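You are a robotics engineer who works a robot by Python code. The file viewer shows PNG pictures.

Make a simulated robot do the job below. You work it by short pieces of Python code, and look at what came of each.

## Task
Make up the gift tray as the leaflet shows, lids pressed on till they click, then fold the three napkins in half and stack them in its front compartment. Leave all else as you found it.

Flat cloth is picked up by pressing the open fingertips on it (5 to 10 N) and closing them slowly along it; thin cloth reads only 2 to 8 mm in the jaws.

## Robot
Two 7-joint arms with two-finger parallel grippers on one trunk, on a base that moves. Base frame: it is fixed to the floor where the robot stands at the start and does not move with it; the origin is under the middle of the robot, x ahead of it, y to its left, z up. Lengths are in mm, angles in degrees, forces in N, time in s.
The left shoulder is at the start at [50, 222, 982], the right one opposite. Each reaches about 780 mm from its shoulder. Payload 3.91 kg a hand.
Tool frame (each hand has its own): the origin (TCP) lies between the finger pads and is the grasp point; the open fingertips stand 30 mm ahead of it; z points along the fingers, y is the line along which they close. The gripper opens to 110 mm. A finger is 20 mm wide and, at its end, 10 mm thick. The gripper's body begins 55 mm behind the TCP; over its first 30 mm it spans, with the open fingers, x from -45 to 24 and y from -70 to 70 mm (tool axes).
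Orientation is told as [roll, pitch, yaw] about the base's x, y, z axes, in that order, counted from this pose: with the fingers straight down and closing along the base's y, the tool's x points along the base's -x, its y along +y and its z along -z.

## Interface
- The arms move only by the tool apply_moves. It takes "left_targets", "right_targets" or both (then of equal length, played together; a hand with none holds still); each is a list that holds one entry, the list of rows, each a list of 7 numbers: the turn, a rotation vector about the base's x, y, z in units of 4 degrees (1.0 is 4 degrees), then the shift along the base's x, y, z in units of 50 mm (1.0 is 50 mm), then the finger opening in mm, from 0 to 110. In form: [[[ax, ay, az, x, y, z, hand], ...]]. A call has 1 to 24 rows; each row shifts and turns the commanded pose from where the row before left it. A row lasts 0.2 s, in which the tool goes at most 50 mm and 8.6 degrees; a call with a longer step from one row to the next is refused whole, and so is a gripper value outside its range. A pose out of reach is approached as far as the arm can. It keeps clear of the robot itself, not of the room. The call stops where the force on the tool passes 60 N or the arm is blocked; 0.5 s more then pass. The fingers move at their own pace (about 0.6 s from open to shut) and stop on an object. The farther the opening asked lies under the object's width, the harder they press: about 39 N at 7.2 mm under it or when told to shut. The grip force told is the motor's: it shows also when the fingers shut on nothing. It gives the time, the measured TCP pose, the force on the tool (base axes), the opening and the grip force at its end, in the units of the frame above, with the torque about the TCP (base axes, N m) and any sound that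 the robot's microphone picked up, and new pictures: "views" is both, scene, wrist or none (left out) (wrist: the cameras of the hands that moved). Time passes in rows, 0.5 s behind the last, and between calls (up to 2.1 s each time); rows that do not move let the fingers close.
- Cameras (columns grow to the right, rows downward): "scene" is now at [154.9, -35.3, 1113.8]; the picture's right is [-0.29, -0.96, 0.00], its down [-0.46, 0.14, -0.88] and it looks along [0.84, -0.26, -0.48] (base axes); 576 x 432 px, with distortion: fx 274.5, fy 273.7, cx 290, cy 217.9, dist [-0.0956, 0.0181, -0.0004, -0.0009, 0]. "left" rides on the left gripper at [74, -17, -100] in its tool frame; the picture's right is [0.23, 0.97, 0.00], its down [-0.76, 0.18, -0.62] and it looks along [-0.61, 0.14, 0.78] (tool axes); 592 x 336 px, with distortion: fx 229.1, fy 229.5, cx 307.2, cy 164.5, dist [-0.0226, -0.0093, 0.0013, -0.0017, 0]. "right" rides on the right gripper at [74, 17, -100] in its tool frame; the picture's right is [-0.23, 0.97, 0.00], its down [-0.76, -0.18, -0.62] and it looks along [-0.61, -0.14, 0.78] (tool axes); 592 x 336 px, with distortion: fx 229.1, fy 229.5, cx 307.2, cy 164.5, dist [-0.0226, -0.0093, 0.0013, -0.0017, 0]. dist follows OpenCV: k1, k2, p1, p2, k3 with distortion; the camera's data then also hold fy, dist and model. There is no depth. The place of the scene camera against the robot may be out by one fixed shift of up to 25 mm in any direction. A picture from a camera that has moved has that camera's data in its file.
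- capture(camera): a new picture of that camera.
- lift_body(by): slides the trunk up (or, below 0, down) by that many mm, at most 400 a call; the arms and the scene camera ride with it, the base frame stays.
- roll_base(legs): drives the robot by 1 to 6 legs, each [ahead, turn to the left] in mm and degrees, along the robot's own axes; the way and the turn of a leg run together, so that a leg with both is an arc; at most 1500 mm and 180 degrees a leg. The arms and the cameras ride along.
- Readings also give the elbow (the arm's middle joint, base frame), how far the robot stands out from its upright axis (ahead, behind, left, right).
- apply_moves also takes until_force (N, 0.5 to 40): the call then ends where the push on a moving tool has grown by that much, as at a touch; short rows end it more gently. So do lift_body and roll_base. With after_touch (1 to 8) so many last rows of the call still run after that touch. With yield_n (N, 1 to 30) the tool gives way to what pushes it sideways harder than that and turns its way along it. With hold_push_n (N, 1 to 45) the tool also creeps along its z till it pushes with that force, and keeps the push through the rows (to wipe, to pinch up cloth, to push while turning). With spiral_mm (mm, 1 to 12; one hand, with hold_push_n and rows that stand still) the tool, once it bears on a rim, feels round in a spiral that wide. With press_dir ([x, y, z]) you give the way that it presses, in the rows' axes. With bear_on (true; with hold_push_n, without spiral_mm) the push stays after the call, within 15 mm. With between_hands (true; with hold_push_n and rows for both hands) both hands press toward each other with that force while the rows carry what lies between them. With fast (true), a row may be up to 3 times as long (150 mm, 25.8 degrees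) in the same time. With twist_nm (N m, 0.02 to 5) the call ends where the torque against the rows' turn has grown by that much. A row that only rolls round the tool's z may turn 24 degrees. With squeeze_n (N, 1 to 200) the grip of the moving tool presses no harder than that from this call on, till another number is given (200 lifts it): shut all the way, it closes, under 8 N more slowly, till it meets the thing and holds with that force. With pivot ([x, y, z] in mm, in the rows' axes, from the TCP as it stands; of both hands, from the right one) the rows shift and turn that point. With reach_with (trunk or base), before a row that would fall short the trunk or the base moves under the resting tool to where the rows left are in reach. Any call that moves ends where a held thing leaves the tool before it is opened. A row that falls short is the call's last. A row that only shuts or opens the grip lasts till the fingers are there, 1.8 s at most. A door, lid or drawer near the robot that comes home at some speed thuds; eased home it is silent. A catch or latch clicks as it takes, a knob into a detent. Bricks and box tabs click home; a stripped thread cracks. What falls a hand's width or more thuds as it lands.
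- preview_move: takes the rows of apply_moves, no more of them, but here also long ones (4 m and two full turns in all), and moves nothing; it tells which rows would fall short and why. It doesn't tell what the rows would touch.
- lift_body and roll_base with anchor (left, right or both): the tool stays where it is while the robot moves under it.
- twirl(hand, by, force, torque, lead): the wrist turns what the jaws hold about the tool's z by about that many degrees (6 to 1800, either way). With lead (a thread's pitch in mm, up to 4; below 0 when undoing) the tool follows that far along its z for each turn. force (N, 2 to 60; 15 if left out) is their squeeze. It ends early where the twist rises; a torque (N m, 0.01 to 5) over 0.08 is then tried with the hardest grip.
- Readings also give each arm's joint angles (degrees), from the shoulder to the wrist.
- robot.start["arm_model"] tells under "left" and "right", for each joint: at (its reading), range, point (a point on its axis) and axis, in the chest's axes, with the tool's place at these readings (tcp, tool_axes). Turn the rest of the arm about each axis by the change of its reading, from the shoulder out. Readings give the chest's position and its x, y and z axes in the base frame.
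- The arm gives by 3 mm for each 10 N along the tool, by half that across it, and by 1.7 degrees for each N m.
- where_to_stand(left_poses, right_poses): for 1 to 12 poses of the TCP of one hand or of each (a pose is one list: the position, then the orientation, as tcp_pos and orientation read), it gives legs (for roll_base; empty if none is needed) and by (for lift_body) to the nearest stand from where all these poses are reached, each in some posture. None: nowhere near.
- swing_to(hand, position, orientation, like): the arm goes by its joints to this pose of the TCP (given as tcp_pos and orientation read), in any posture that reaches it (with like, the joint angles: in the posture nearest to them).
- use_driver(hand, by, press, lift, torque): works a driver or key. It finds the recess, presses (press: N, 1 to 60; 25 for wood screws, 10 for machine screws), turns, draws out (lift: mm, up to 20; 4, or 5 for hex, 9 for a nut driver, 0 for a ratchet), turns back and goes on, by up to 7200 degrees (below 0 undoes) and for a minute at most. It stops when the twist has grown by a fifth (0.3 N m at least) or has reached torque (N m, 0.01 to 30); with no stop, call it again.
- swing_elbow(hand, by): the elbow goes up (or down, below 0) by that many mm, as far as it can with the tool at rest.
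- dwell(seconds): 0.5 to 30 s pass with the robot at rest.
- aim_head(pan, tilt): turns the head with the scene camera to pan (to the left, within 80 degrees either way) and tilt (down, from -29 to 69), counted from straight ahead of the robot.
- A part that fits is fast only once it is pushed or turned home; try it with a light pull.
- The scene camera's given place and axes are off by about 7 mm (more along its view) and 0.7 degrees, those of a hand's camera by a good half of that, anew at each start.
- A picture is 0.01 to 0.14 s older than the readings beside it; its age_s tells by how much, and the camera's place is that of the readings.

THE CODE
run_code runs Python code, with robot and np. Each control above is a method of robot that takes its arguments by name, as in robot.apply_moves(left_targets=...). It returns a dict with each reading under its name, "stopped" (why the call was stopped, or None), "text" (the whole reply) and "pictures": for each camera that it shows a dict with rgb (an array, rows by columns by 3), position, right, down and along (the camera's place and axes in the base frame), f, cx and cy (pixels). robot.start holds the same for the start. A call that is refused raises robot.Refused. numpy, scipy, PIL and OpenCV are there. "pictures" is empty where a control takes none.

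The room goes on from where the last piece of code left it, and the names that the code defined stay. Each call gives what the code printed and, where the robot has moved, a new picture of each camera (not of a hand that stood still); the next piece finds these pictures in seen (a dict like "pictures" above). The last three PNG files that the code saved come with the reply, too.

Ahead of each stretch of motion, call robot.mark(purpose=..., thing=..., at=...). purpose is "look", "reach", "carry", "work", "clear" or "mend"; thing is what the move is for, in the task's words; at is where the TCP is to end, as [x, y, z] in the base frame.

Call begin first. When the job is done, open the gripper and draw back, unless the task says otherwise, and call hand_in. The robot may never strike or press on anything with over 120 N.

Request:
begin()

```text
The code runs in /workdir/runs/start0.
time_s: 0.0
left_tcp_pos: [389.7, 105.5, 1032.9]
left_orientation: [0.0, 0.0, 0.1]
left_wrist_force: [0.0, 0.0, 0.0]
left_torque: [0.0, 0.0, 0.0]
left_width: 110.2
left_grasp_force: 0.1
left_joint angles: [135.4, 28.8, -103.6, 92.9, -50.4, 97.8, -117.9]
left_elbow: [243.0, 349.0, 1171.0]
right_tcp_pos: [334.4, -225.9, 957.1]
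right_orientation: [0.0, -0.1, 0.0]
right_wrist_force: [0.0, 0.0, 0.0]
right_torque: [0.0, 0.0, 0.0]
right_width: 110.2
right_grasp_force: 0.1
right_joint angles: [132.8, 58.2, -104.9, 119.7, -60.1, 98.2, -119.2]
right_elbow: [181.0, -465.0, 1096.0]
trunk travel left (down, up): [-224.0, 258.0]
robot x, y, heading: [-1.3, 1.7, -0.2]
stands out: [440.0, 290.0, 420.0, 530.0]
chest position: [-0.0, 0.0, 982.2]
chest axes: [[1.0, 0.0, 0.0], [0.0, 1.0, 0.0], [0.0, 0.0, 1.0]]
head pan, tilt: [-17.1, 28.5]
at 0 s; pictures: scene, right, left
```

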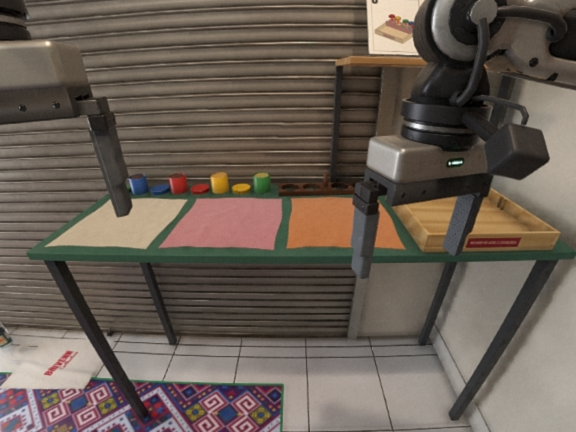

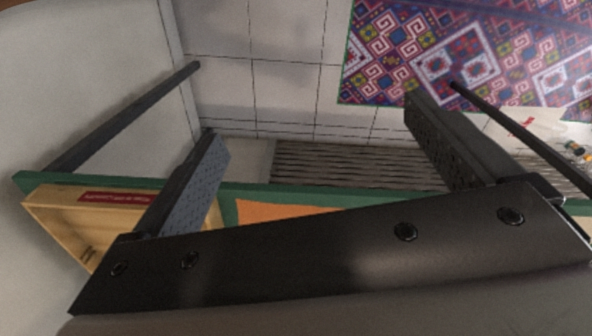

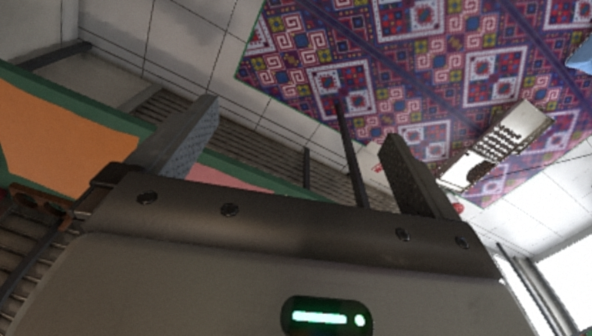

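```python
from PIL import Image
import cv2, json
print(robot.start.keys())
p=robot.start['pictures']
for k,v in p.items():
    print(k,{a:(b if a!='rgb' else b.shape) for a,b in v.items()})
print(robot.start['arm_model'])
def save(pic,name,box=None,s=2):
    im=Image.fromarray(pic['rgb'] if isinstance(pic,dict) else pic)
    if box: im=im.crop(box)
    im=im.resize((int(im.width*s),int(im.height*s)),Image.BICUBIC)
    im.save(name)
save(p['scene'],'a.png',s=2.5)
save(p['scene'],'b.png',(100,150,400,260),5)
```

```text
dict_keys(['stopped', 'text', 'time_s', 'left_tcp_pos', 'left_orientation', 'left_wrist_force', 'left_torque', 'left_width', 'left_grasp_force', 'left_joint angles', 'left_elbow', 'right_tcp_pos', 'right_orientation', 'right_wrist_force', 'right_torque', 'right_width', 'right_grasp_force', 'right_joint angles', 'right_elbow', 'trunk travel left (down, up)', 'robot x, y, heading', 'stands out', 'chest position', 'chest axes', 'head pan, tilt', 'pictures', 'arm_model'])
scene {'position': array([ 154.9,  -35.3, 1113.8]), 'right': array([-0.2933, -0.956 ,  0.    ]), 'down': array([-0.4567,  0.1401, -0.8785]), 'along': array([ 0.8398, -0.2577, -0.4778]), 'f': 274.5, 'cx': 290.0, 'cy': 217.9, 'fy': 273.7, 'dist': array([-0.0956,  0.0181, -0.0004, -0.0009,  0.    ]), 'model': 'radial', 'age_s': 0.025, 'rgb': (432, 576, 3)}
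right {'position': array([ 260.4, -208.7, 1057.4]), 'right': array([2.268e-01, 9.740e-01, 7.000e-04]), 'down': array([ 0.7608, -0.1777,  0.6241]), 'along': array([ 0.608 , -0.1411, -0.7814]), 'f': 229.1, 'cx': 307.2, 'cy': 164.5, 'fy': 229.5, 'dist': array([-0.0226, -0.0093,  0.0013, -0.0017,  0.    ]), 'model': 'radial', 'age_s': 0.045, 'rgb': (336, 592, 3)}
left {'position': array([ 316.3,   87.8, 1132.7]), 'right': array([-2.287e-01,  9.735e-01, -7.000e-04]), 'down': array([0.761 , 0.1793, 0.6234]), 'along': array([ 0.607 ,  0.1421, -0.7819]), 'f': 229.1, 'cx': 307.2, 'cy': 164.5, 'fy': 229.5, 'dist': array([-0.0226, -0.0093,  0.0013, -0.0017,  0.    ]), 'model': 'radial', 'age_s': 0.024, 'rgb': (336, 592, 3)}
{'left': {'at': [135.4, 28.84, -103.64, 92.94, -50.41, 97.78, -117.92], 'range': [[-66.0, 170.0], [-23.0, 147.0], [-147.0, 147.0], [2.0, 144.0], [-164.0, 164.0], [-115.0, 115.0], [-172.0, 172.0]], 'point': [[50.0, 157.8, 0.0], [50.0, 222.2, 0.0], [104.9, 265.3, 55.7], [243.0, 348.8, 189.0], [298.6, 276.9, 214.1], [389.7, 105.6, 240.8], [389.7, 105.5, 185.8]], 'axis': [[0.0, -1.0, 0.0], [-0.712, 0.0, 0.7021], [-0.6151, -0.4824, -0.6237], [0.6121, 0.2066, -0.7633], [-0.4649, 0.8749, -0.136], [0.8831, 0.4693, 0.0001], [-0.0004, 0.0005, 1.0]], 'slides': [False, False, False, False, False, False, False], 'tcp': [389.7, 105.5, 50.8], 'tool_axes': [[-1.0, -0.0012, -0.0004], [-0.0012, 1.0, -0.0005], [0.0004, -0.0005, -1.0]]}, 'right': {'at': [132.77, 58.23, -104.88, 119.75, -60.12, 98.18, -119.24], 'range': [[-66.0, 170.0], [-23.0, 147.0], [-147.0, 147.0], [2.0, 144.0], [-164.0, 164.0], [-115.0, 115.0], [-172.0, 172.0]], 'point': [[50.0, -157.8, 0.0], [50.0, -222.2, 0.0], [84.5, -298.1, 31.9], [180.6, -465.1, 113.8], [239.6, -395.2, 136.9], [334.2, -226.0, 164.9], [334.3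, -226.0, 109.9]], 'axis': [[0.0, -1.0, 0.0], [0.679, 0.0, -0.7341], [0.3866, -0.8501, 0.3576], [-0.496, 0.1352, 0.8577], [0.4833, 0.8637, 0.1433], [-0.8726, 0.4884, -0.0008], [0.0012, 0.0005, -1.0]], 'slides': [False, False, False, False, False, False, False], 'tcp': [334.4, -225.9, -25.1], 'tool_axes': [[-1.0, -0.0001, -0.0012], [-0.0001, 1.0, 0.0005], [0.0012, 0.0005, -1.0]]}}
at 0 s; pictures: a.png, b.png
```

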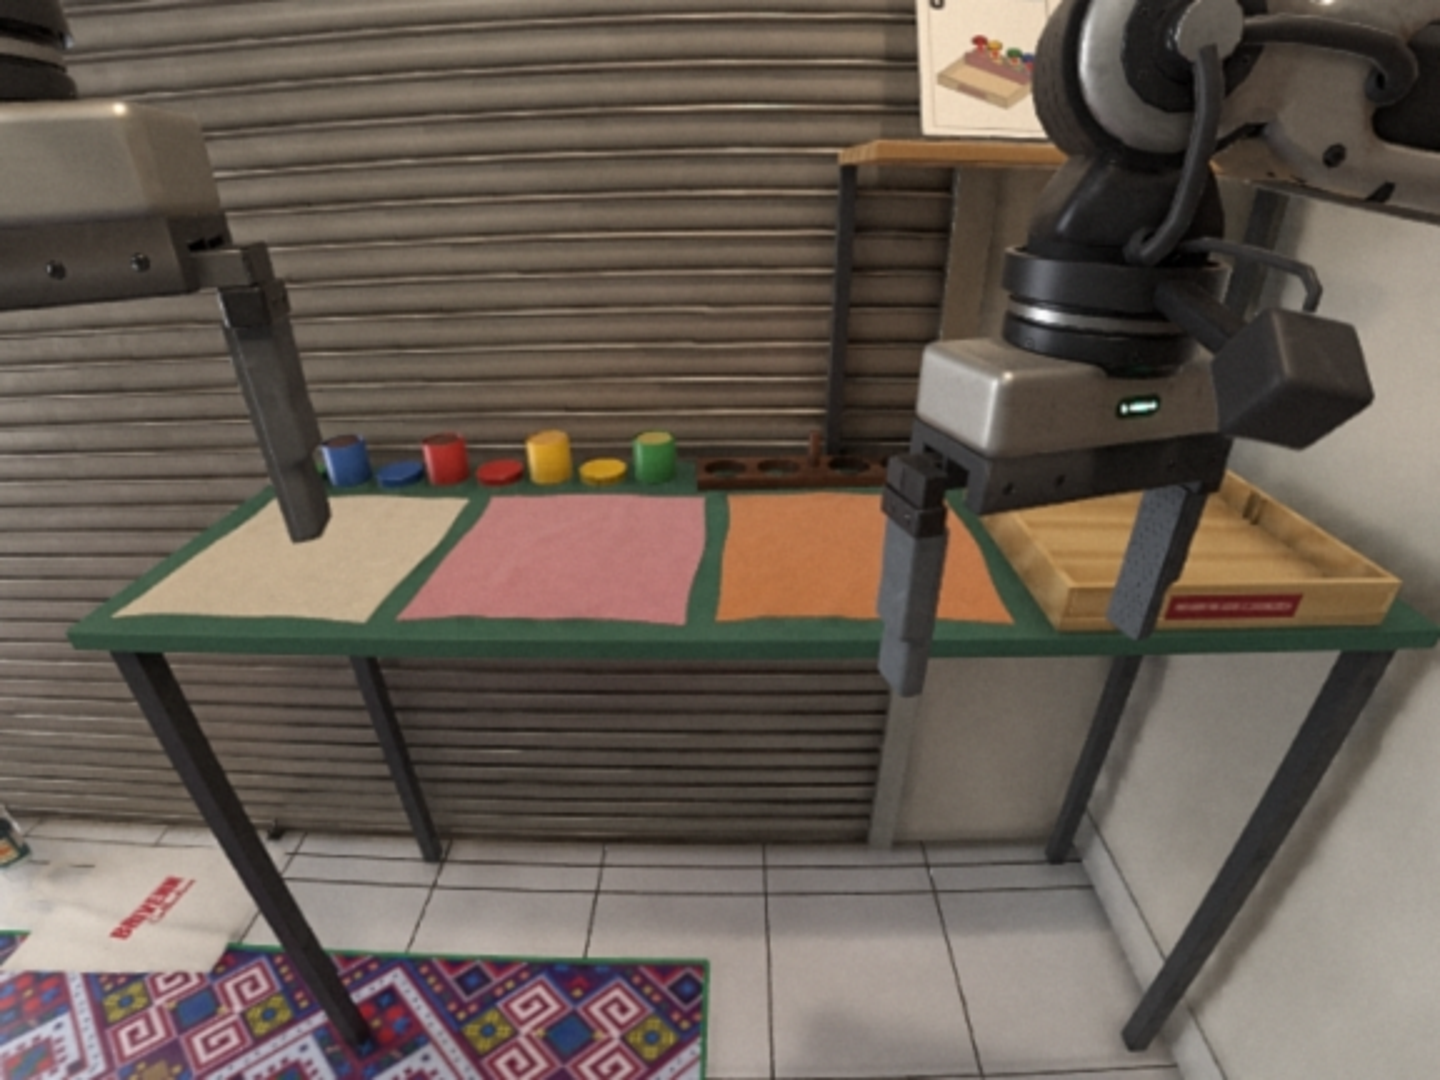

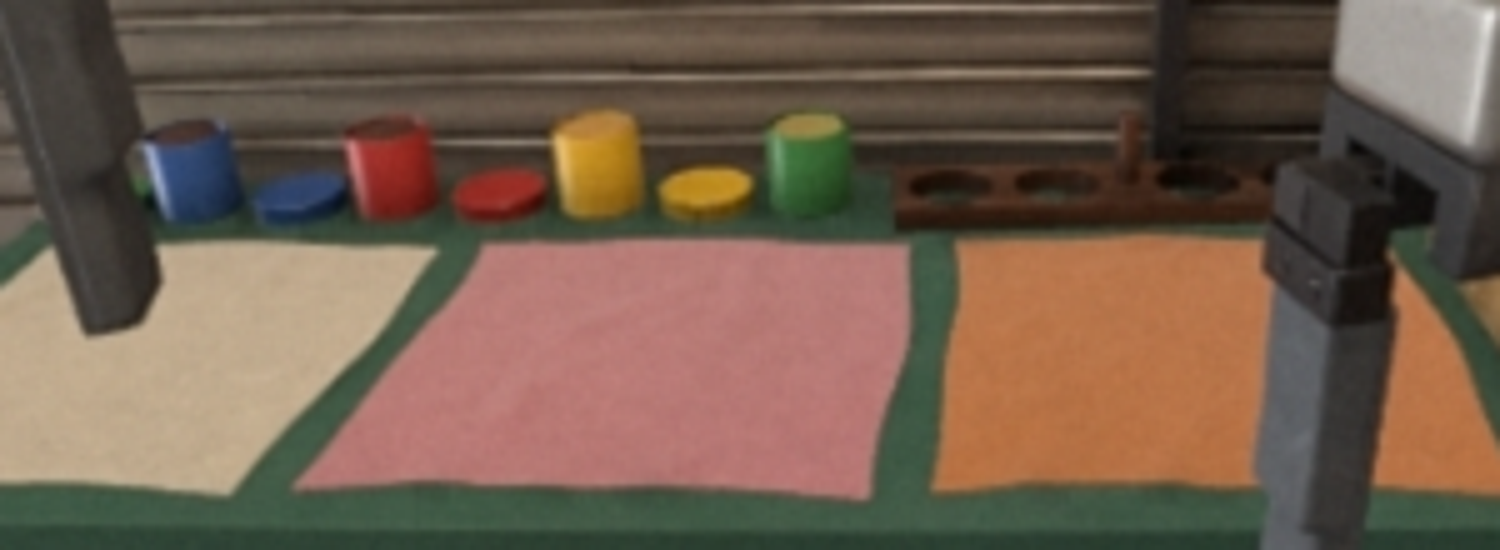

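```python
def K_of(p): return np.array([[p['f'],0,p['cx']],[0,p.get('fy',p['f']),p['cy']],[0,0,1.]])
def ray(p,u,v):
    pt=cv2.undistortPointsIter(np.array([[[u,v]]],float),K_of(p),np.array(p['dist'],float),None,None,(cv2.TERM_CRITERIA_COUNT|cv2.TERM_CRITERIA_EPS,100,1e-9))[0,0]
    d=pt[0]*np.array(p['right'])+pt[1]*np.array(p['down'])+np.array(p['along'])
    return np.array(p['position'],float),d/np.linalg.norm(d)
def onz(p,u,v,z):
    o,d=ray(p,u,v); return o+d*(z-o[2])/d[2]
def proj(p,X):
    X=np.atleast_2d(np.array(X,float))-np.array(p['position'])
    R=np.array([p['right'],p['down'],p['along']])
    c=X@R.T
    uv,_=cv2.projectPoints(c,np.zeros(3),np.zeros(3),K_of(p),np.array(p['dist'],float))
    return uv[:,0,:]
def tri(obs):
    A=np.zeros((3,3));b=np.zeros(3)
    rs=[ray(*o) for o in obs]
    for o,d in rs:
        M=np.eye(3)-np.outer(d,d);A+=M;b+=M@o
    X=np.linalg.solve(A,b)
    return X,[np.linalg.norm(np.cross(X-o,d)) for o,d in rs]
np.set_printoptions(precision=1,suppress=True,linewidth=160)
S0=robot.start['pictures']['scene']
for n,(u,v) in dict(FL=(362,1050),FR=(1135,1050),BL=(432,862),BR=(1057,863)).items():
    print(n,onz(S0,u/2.5,v/2.5,0))
for z in (700,720,750,780,800):
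    print(z,[onz(S0,u/2.5,v/2.5,z) for u,v in [(70,630),(1438,628),(135,652),(1368,652),(280,480)]])
```

```text
FL [761.7 342.4   0. ]
FR [ 417.8 -757.5    0. ]
BL [1081.7  253.2    0. ]
BR [ 731.7 -864.1    0. ]
700 [array([904.5, 486.7, 700. ]), array([ 459.7, -965.3,  700. ]), array([837.9, 392.7, 700. ]), array([ 458.5, -833.6,  700. ]), array([1299.2,  359.4,  700. ])]
720 [array([868.2, 461.4, 720. ]), array([ 444.9, -920.4,  720. ]), array([804.9, 372. , 720. ]), array([ 443.8, -795. ,  720. ]), array([1243.9,  340.3,  720. ])]
750 [array([813.9, 423.6, 750. ]), array([ 422.9, -852.9,  750. ]), array([755.4, 341. , 750. ]), array([ 421.8, -737.1,  750. ]), array([1161. ,  311.7,  750. ])]
780 [array([759.5, 385.8, 780. ]), array([ 400.8, -785.5,  780. ]), array([705.9, 310. , 780. ]), array([ 399.8, -679.3,  780. ]), array([1078. ,  283.1,  780. ])]
800 [array([723.3, 360.5, 800. ]), array([ 386. , -740.6,  800. ]), array([672.9, 289.3, 800. ]), array([ 385.1, -640.7,  800. ]), array([1022.7,  264. ,  800. ])]
at 0 s; pictures: none, as the robot has not moved
```

```python
robot.mark(purpose="look",thing="leaflet",at=[334,-226,957])
r=robot.aim_head(pan=-38,tilt=-5)
print(r['text'])
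S1=r['pictures']['scene']
save(S1,'a.png',s=2.5)
```

```text
time_s: 1.4
left_tcp_pos: [389.8, 105.5, 1032.9]
left_orientation: [0.0, 0.0, 0.1]
left_wrist_force: [0.0, 0.0, 0.0]
left_torque: [0.0, -0.01, 0.0]
left_width: 110.2
left_grasp_force: 0.0
left_joint angles: [135.4, 28.8, -103.6, 92.9, -50.4, 97.8, -117.9]
left_elbow: [243.0, 349.0, 1171.0]
right_tcp_pos: [334.4, -225.9, 957.1]
right_orientation: [0.0, -0.1, 0.0]
right_wrist_force: [0.1, 0.0, 0.1]
right_torque: [0.0, 0.02, 0.0]
right_width: 110.2
right_grasp_force: 0.0
right_joint angles: [132.8, 58.2, -104.9, 119.7, -60.1, 98.2, -119.2]
right_elbow: [181.0, -465.0, 1096.0]
trunk travel left (down, up): [-224.0, 258.0]
robot x, y, heading: [-1.3, 1.7, -0.2]
stands out: [440.0, 290.0, 420.0, 530.0]
chest position: [-0.0, 0.0, 982.2]
chest axes: [[1.0, 0.0, 0.0], [0.0, 1.0, 0.0], [0.0, 0.0, 1.0]]
head pan, tilt: [-38.0, -5.0]
at 1 s; pictures: scene, a.png
```

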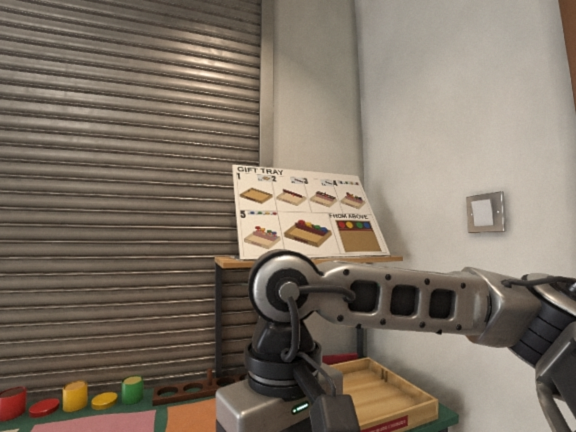

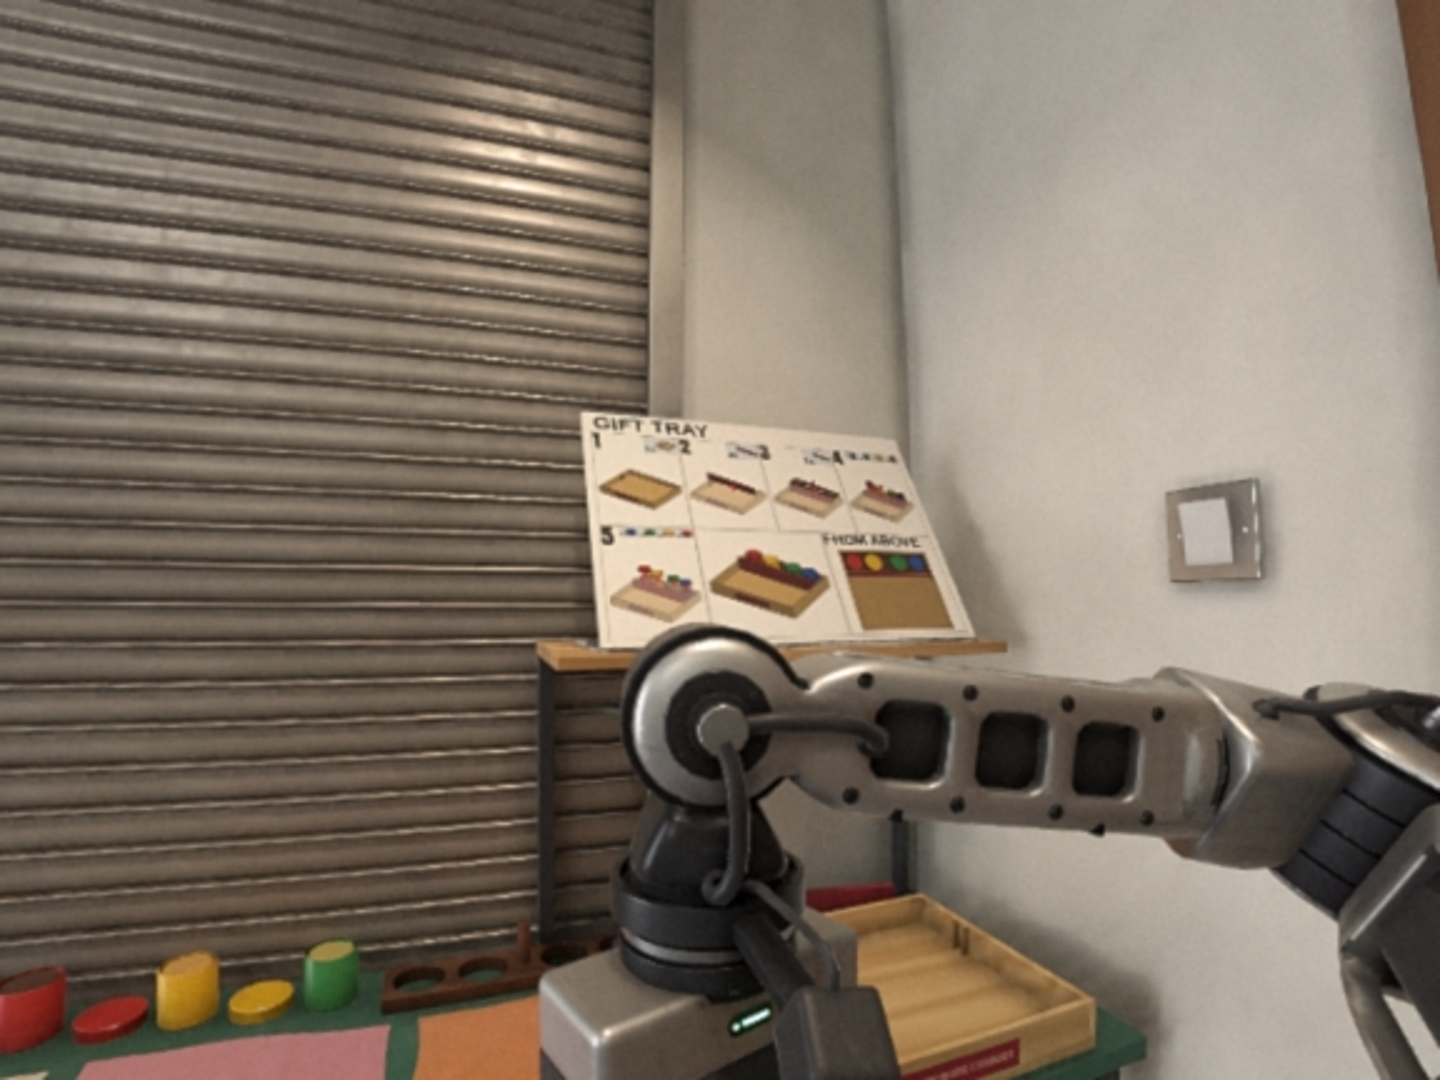

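```python
def avg(cam,n=8):
    ps=[robot.capture(camera=cam) for i in range(n)]
    ps=[q['pictures'][cam] if 'pictures' in q else q for q in ps]
    p=dict(ps[-1]); p['rgb']=np.clip(np.mean([q['rgb'].astype(float) for q in ps],0)+.5,0,255).astype(np.uint8)
    return p
q=robot.capture(camera='scene'); print(q.keys())
S1=avg('scene')
save(S1,'a.png',(225,158,395,262),8)
```

```text
dict_keys(['stopped', 'text', 'taken', 'pictures'])
at 1 s; pictures: a.png
```

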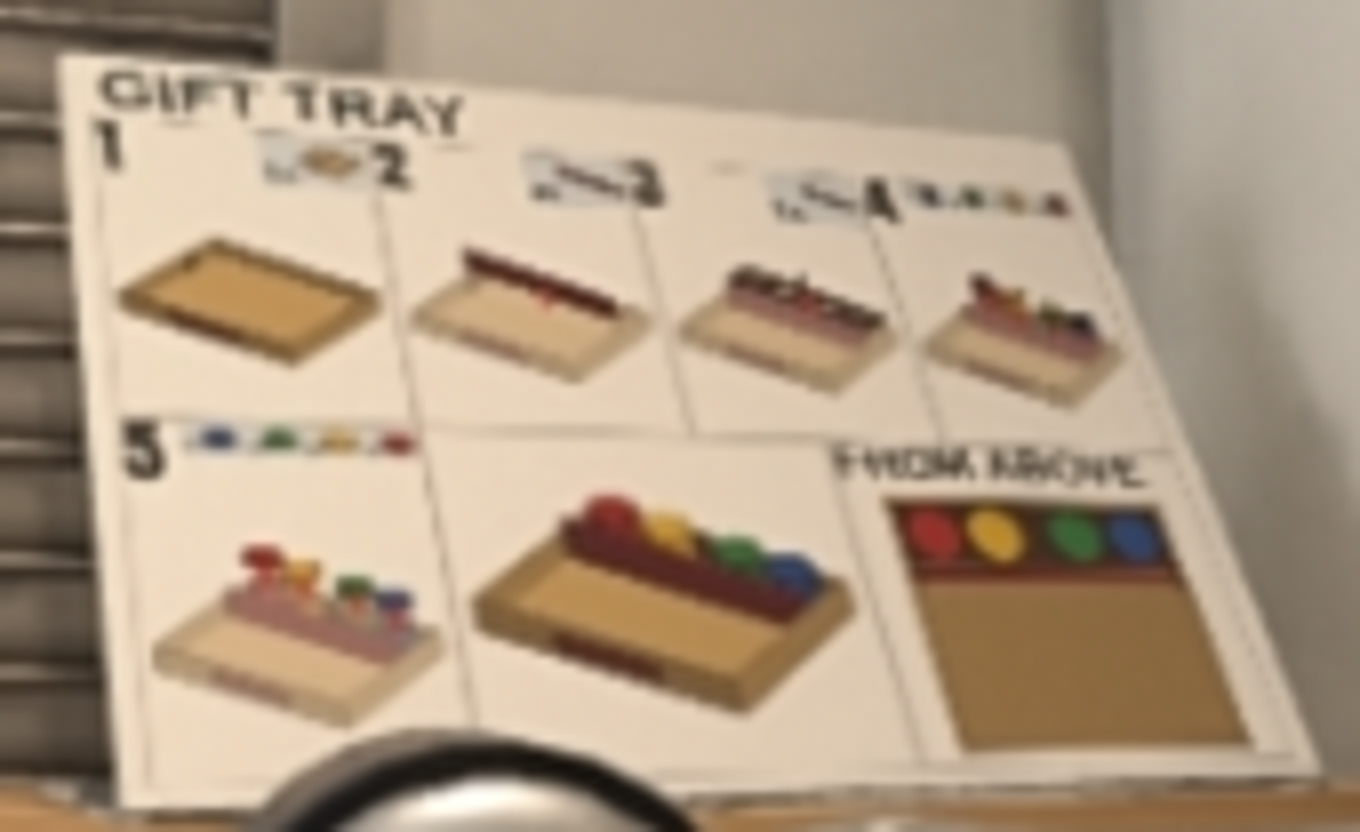

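```python
TH=np.radians(-17.3)
def Rz(a): return np.array([[np.cos(a),-np.sin(a),0],[np.sin(a),np.cos(a),0],[0,0,1]])
def T(X): return np.array(X,float)@Rz(TH)      # base->table
def B(U): return np.array(U,float)@Rz(TH).T    # table->base
ZT=765
pts=dict(tFL=(70,630),tFR=(1438,628),tBL=(280,480),n1FL=(113,616),n1FR=(365,623),n1BR=(470,499),n2FL=(397,619),n2FR=(685,625),n2BL=(490,496),n2BR=(706,496),n3FL=(717,620),n3FR=(1013,623),n3BL=(729,494),
 blue=(350,482),bluelid=(400,478),red=(447,480),redlid=(500,477),yel=(550,479),yellid=(603,477),green=(655,477),rackL=(697,490),trayFL=(1058,631),trayFR=(1380,625))
for k,(u,v) in pts.items(): print(k,T(onz(S0,u/2.5,v/2.5,ZT)))
print('shelf',tri([(S0,838/2.5,152/2.5),(S1,537/2.5,645/2.5)]))
for k,(u,v) in dict(wallfloor1=(1085,830),wallfloor2=(1185,1060),shutter=(700,845),shutter2=(400,838)).items(): print(k,T(onz(S0,u/2.5,v/2.5,0)))
```

```text
tFL [630.8 620.3 765. ]
tFR [ 636.8 -659.7  765. ]
tBL [980.4 616.8 765. ]
n1FL [654.7 595.  765. ]
n1FR [650.6 337.7 765. ]
n1BR [916.4 329.3 765. ]
n2FL [657.5 310.6 765. ]
n2FR [651.9  49.5 765. ]
n2BL [925.2 306.8 765. ]
n2BR [924.9  38.9 765. ]
n3FL [659.7  21.5 765. ]
n3FR [ 654.  -242.8  765. ]
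n3BL [931.   10.7 765. ]
blue [971.7 511.9 765. ]
bluelid [984. 448. 765.]
red [976.4 380.5 765. ]
redlid [985.6 312.1 765. ]
yel [978.4 243.7 765. ]
yellid [984.7 175.2 765. ]
green [984.6 107.  765. ]
rackL [942.9  50.6 765. ]
trayFL [ 641.2 -279.3  765. ]
trayFR [ 643.2 -602.5  765. ]
shelf (array([ 871.6, -378.9, 1142.1]), [np.float64(3.0382656385608917), np.float64(3.038265638560849)])
wallfloor1 [1028.1 -694.4    0. ]
wallfloor2 [ 605.8 -668.4    0. ]
shutter [1008.5   63.2    0. ]
shutter2 [1008.3  646.1    0. ]
at 1 s; pictures: none, as the robot has not moved
```

```python
robot.mark(purpose="look",thing="floor in front of the table",at=[334,-226,957])
r=robot.aim_head(pan=-10,tilt=69)
S2=r['pictures']['scene']; print(S2['position'],S2['along'])
save(S2,'a.png',s=2.2)
```

```text
[ 107.1  -11.9 1045. ] [ 0.4 -0.1 -0.9]
at 3 s; pictures: scene, a.png
```

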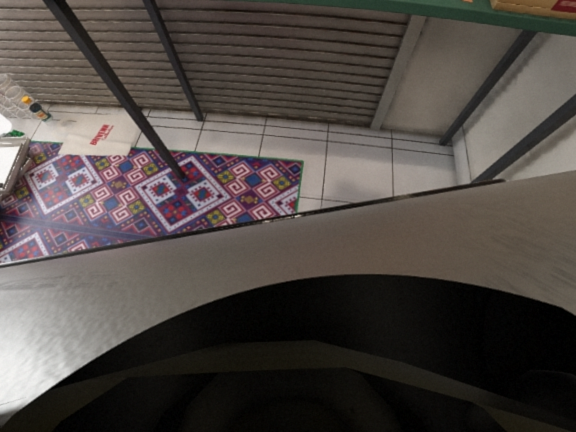

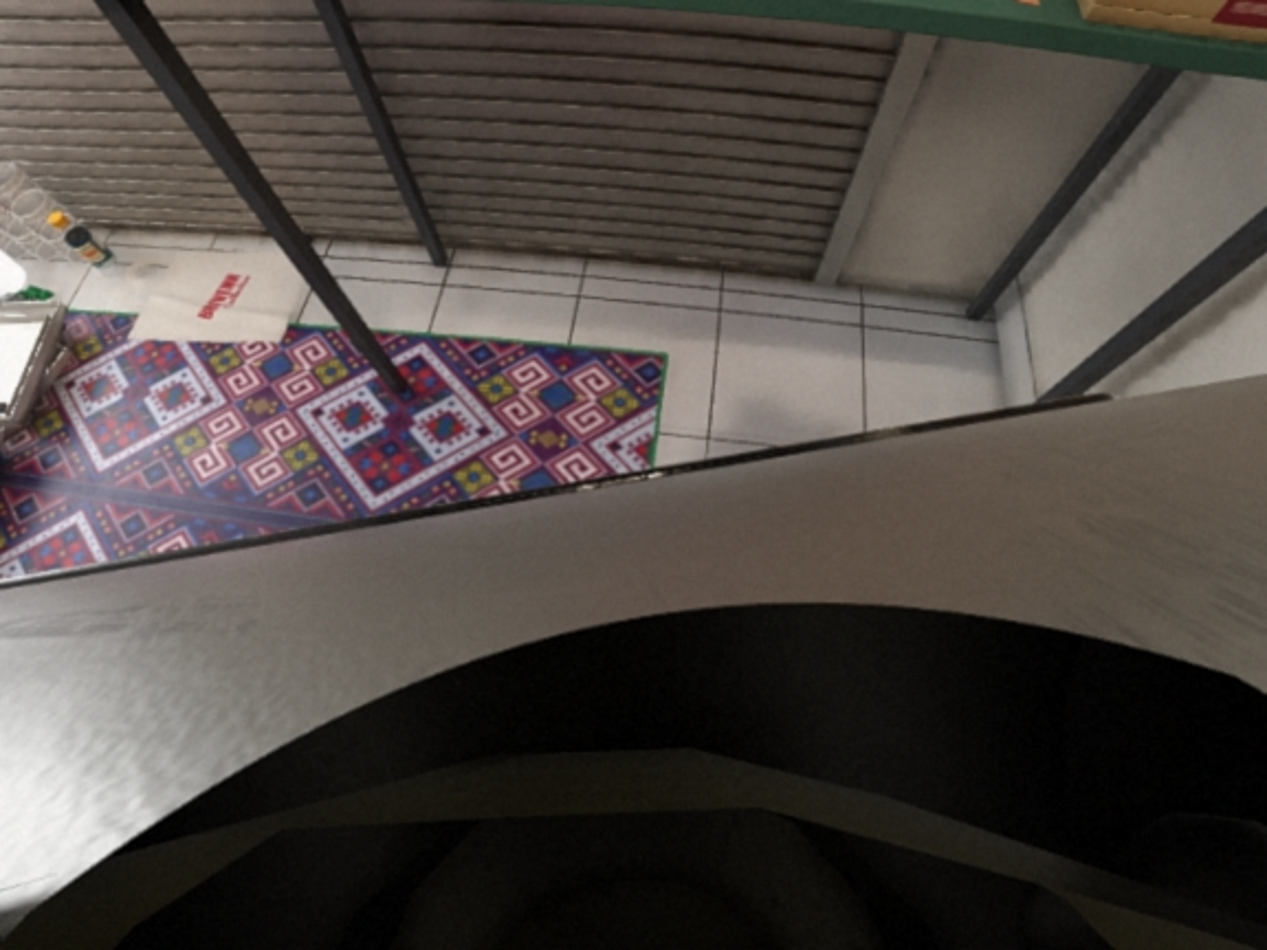

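```python
R0=avg('right'); L0=avg('left')
save(R0,'a.png',(0,140,300,300),5)
save(L0,'b.png',(0,40,300,300),4)
save(S0,'c.png',(376,170,576,280),7)
```

```text
at 3 s; pictures: a.png, b.png, c.png
```

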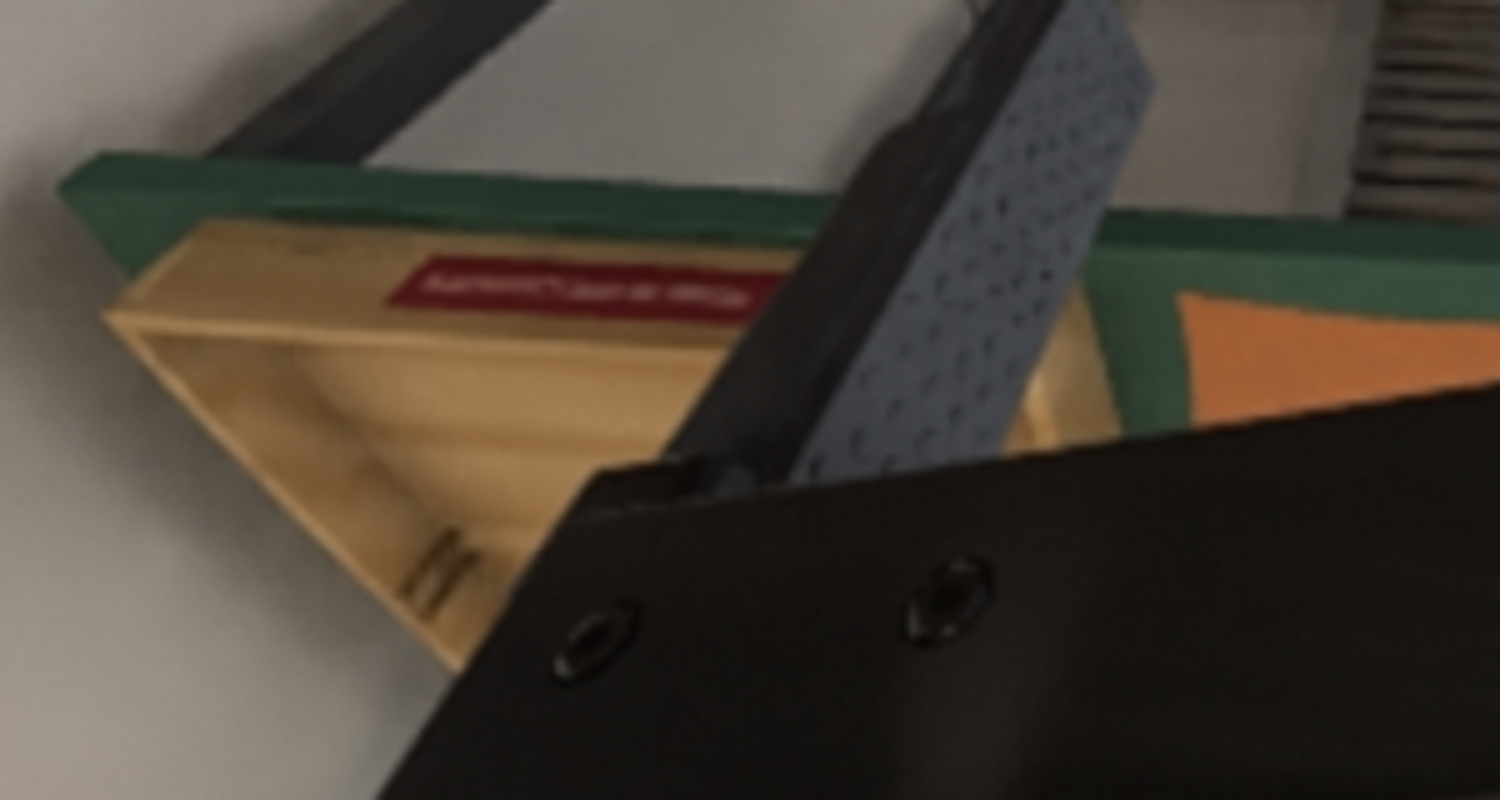

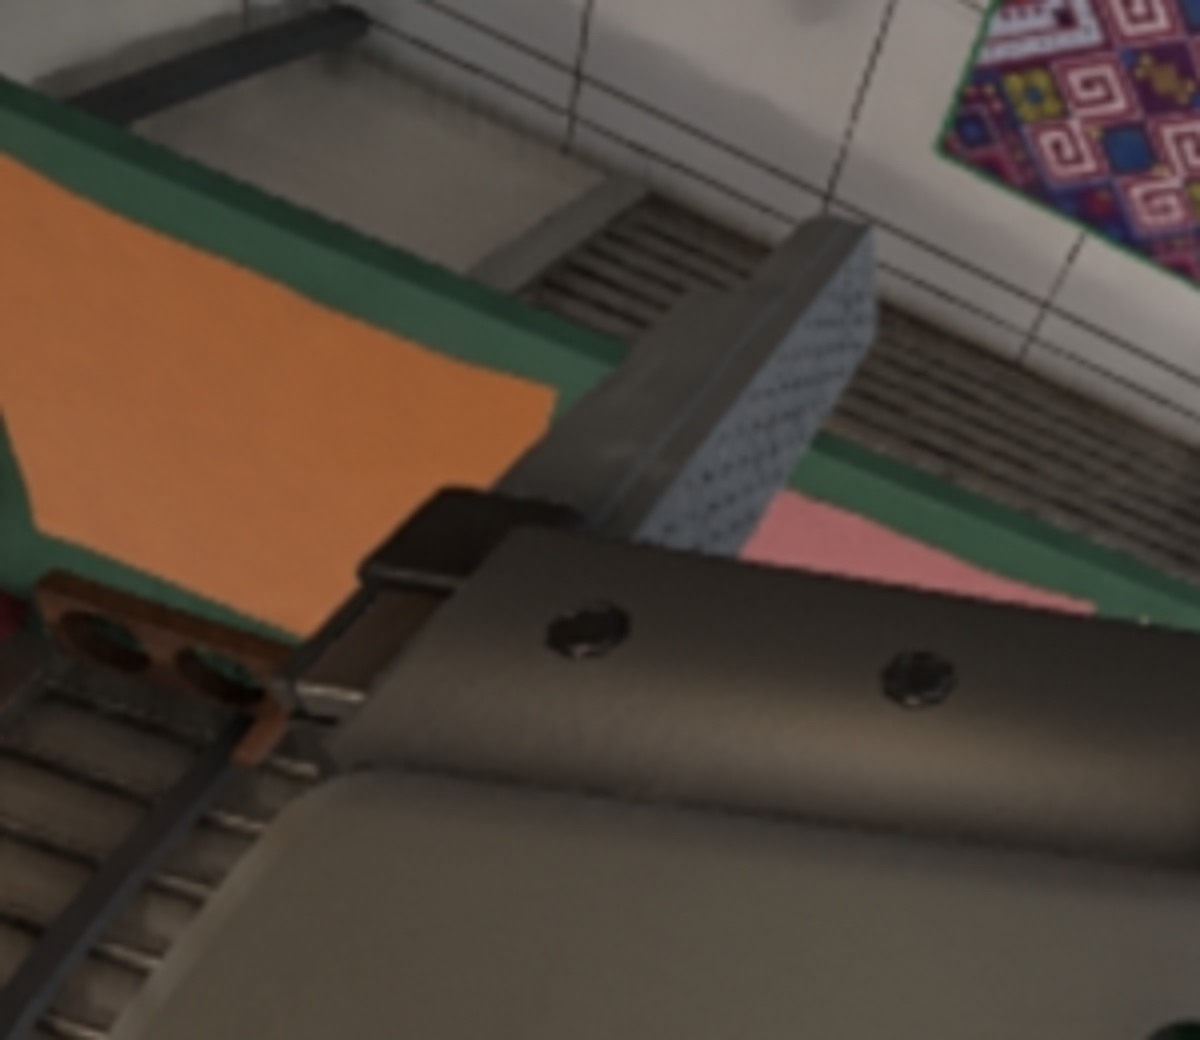

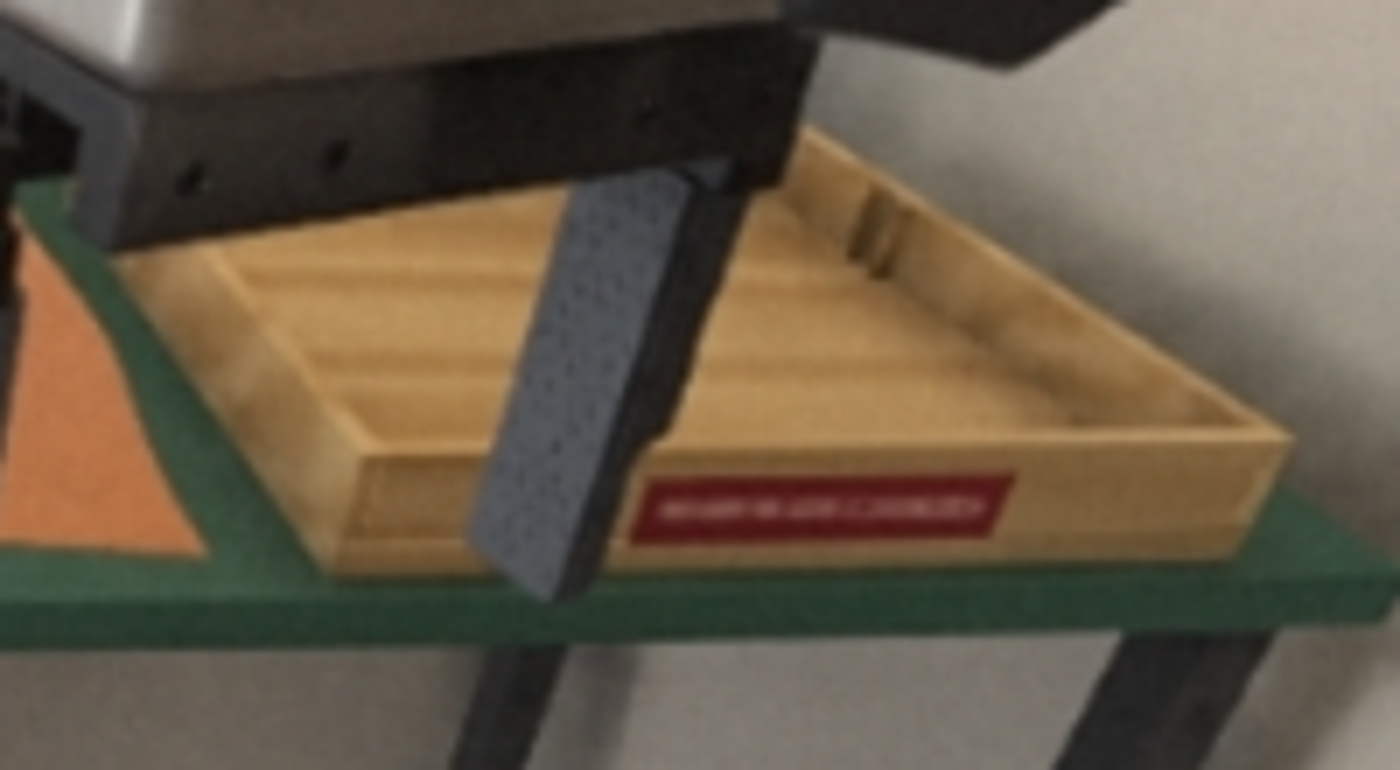

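```python
def px(x,y,box,s): return (box[0]+(x+.5)/s-.5, box[1]+(y+.5)/s-.5)
bR=(0,140);bL=(0,40);bS=(376,170)
for n,obs in dict(
 n3FR=[(R0,*px(1175,292,bR,5)),(S0,*px(208,555,bS,7))],
 n3FL=[(L0,*px(555,390,bL,4)),(S0,*px(931,493,(100,150),5))],
 n2FR=[(L0,*px(785,490,bL,4)),(S0,*px(868,498,(100,150),5))],
 n2FL=[(L0,*px(1098,605,bL,4)),(S0,*px(293,490,(100,150),5))],
 trayTopFR=[(R0,*px(102,315,bR,5)),(S0,*px(1295,437,bS,7))],
 trayBotFR=[(R0,*px(205,220,bR,5)),(S0,*px(1235,556,bS,7))],
 tabFR=[(R0,*px(57,188,bR,5)),(S0,*px(1402,572,bS,7))],
 post=[(L0,*px(243,760,bL,4)),(S0,*px(1130,113,(100,150),5))],
 rug=[(L0,*px(936,148,bL,4)),(S0,708/2.5,962/2.5),(S2,668/2.2,353/2.2),(R0,337,104)],
).items():
    X,e=tri(obs); print(n,T(X),np.array(e))

from scipy.spatial.transform import Rotation as Rot
from scipy.optimize import least_squares
AM=robot.start['arm_model']
def fk(side,q):
    m=AM[side]; R=np.eye(3); t=np.zeros(3); P=[]
    for i in range(7):
        a=np.array(m['axis'][i]);a=a/np.linalg.norm(a); p=np.array(m['point'][i])
        P.append(R@p+t)
        Ri=Rot.from_rotvec(a*np.radians(q[i]-m['at'][i])).as_matrix()
        t=t+R@(p-Ri@p); R=R@Ri
    return R@np.array(m['tcp'])+t, R@np.array(m['tool_axes']).T, P
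for j4 in (2,10,20,30):
    q=list(AM['left']['at']);q[3]=j4
    P=fk('left',q)[2]; print(j4,np.linalg.norm(P[5]-P[1]))
```

```text
n3FR [ 595.4 -216.6  803.1] [4.3 4.3]
n3FL [613.1  25.1 792. ] [4.7 4.7]
n2FR [781.7  85.9 650.1] [31.7 31.7]
n2FL [611.1 289.3 792.6] [5.2 5.2]
trayTopFR [ 547.  -476.7  872.9] [1.7 1.7]
trayBotFR [ 549.  -480.8  834.6] [1. 1.]
tabFR [ 543.7 -529.3  831.8] [1.4 1.4]
post [915.  -85.1 846.8] [6.4 6.4]
rug [740.5  47.4  67.2] [11.   7.1  7.5  3.9]
2 586.2746562846395
10 586.9222106974024
20 583.7126254715148
30 576.061857522547
at 3 s; pictures: none, as the robot has not moved
```

```python
from PIL import ImageDraw
def Rof(ori):
    return Rot.from_euler('xyz',ori,degrees=True).as_matrix()@np.diag([-1.,1,-1])
def overlay(p,polys,name,box=None,s=4,col=(0,255,255),pts=None):
    im=Image.fromarray(p['rgb']); box=box or (0,0,im.width,im.height)
    im=im.crop(box); im=im.resize((int(im.width*s),int(im.height*s)),Image.BICUBIC); d=ImageDraw.Draw(im)
    f=lambda uv:[((u-box[0]+.5)*s-.5,(v-box[1]+.5)*s-.5) for u,v in uv]
    for P in polys:
        P=np.array(P,float)
        Q=np.concatenate([np.linspace(P[i],P[i+1],6) for i in range(len(P)-1)])
        d.line(f(proj(p,Q)),fill=col,width=1)
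    if pts is not None:
        for x,y in f(proj(p,pts)): d.line([x-5,y,x+5,y],fill=(255,0,255)); d.line([x,y-5,x,y+5],fill=(255,0,255))
    if name: im.save(name)
    return im
def tips(pos,ori,w):
    R=Rof(ori);out=[]
    for sg in(1,-1):
        out.append([np.array(pos)+R@np.array([x,sg*(w/2+y),30]) for x,y in[(-10,0),(10,0),(10,10),(-10,10),(-10,0)]])
    return out
st=robot.start
pl=tips(st['right_tcp_pos'],st['right_orientation'],110.2)+tips(st['left_tcp_pos'],st['left_orientation'],110.2)
overlay(S0,pl,'a.png',(330,200,490,300),8)
overlay(S0,pl,'b.png',(80,150,200,250),8)
overlay(R0,pl,'c.png',(120,60,540,260),3.5)
```

```text
at 3 s; pictures: a.png, b.png, c.png
```

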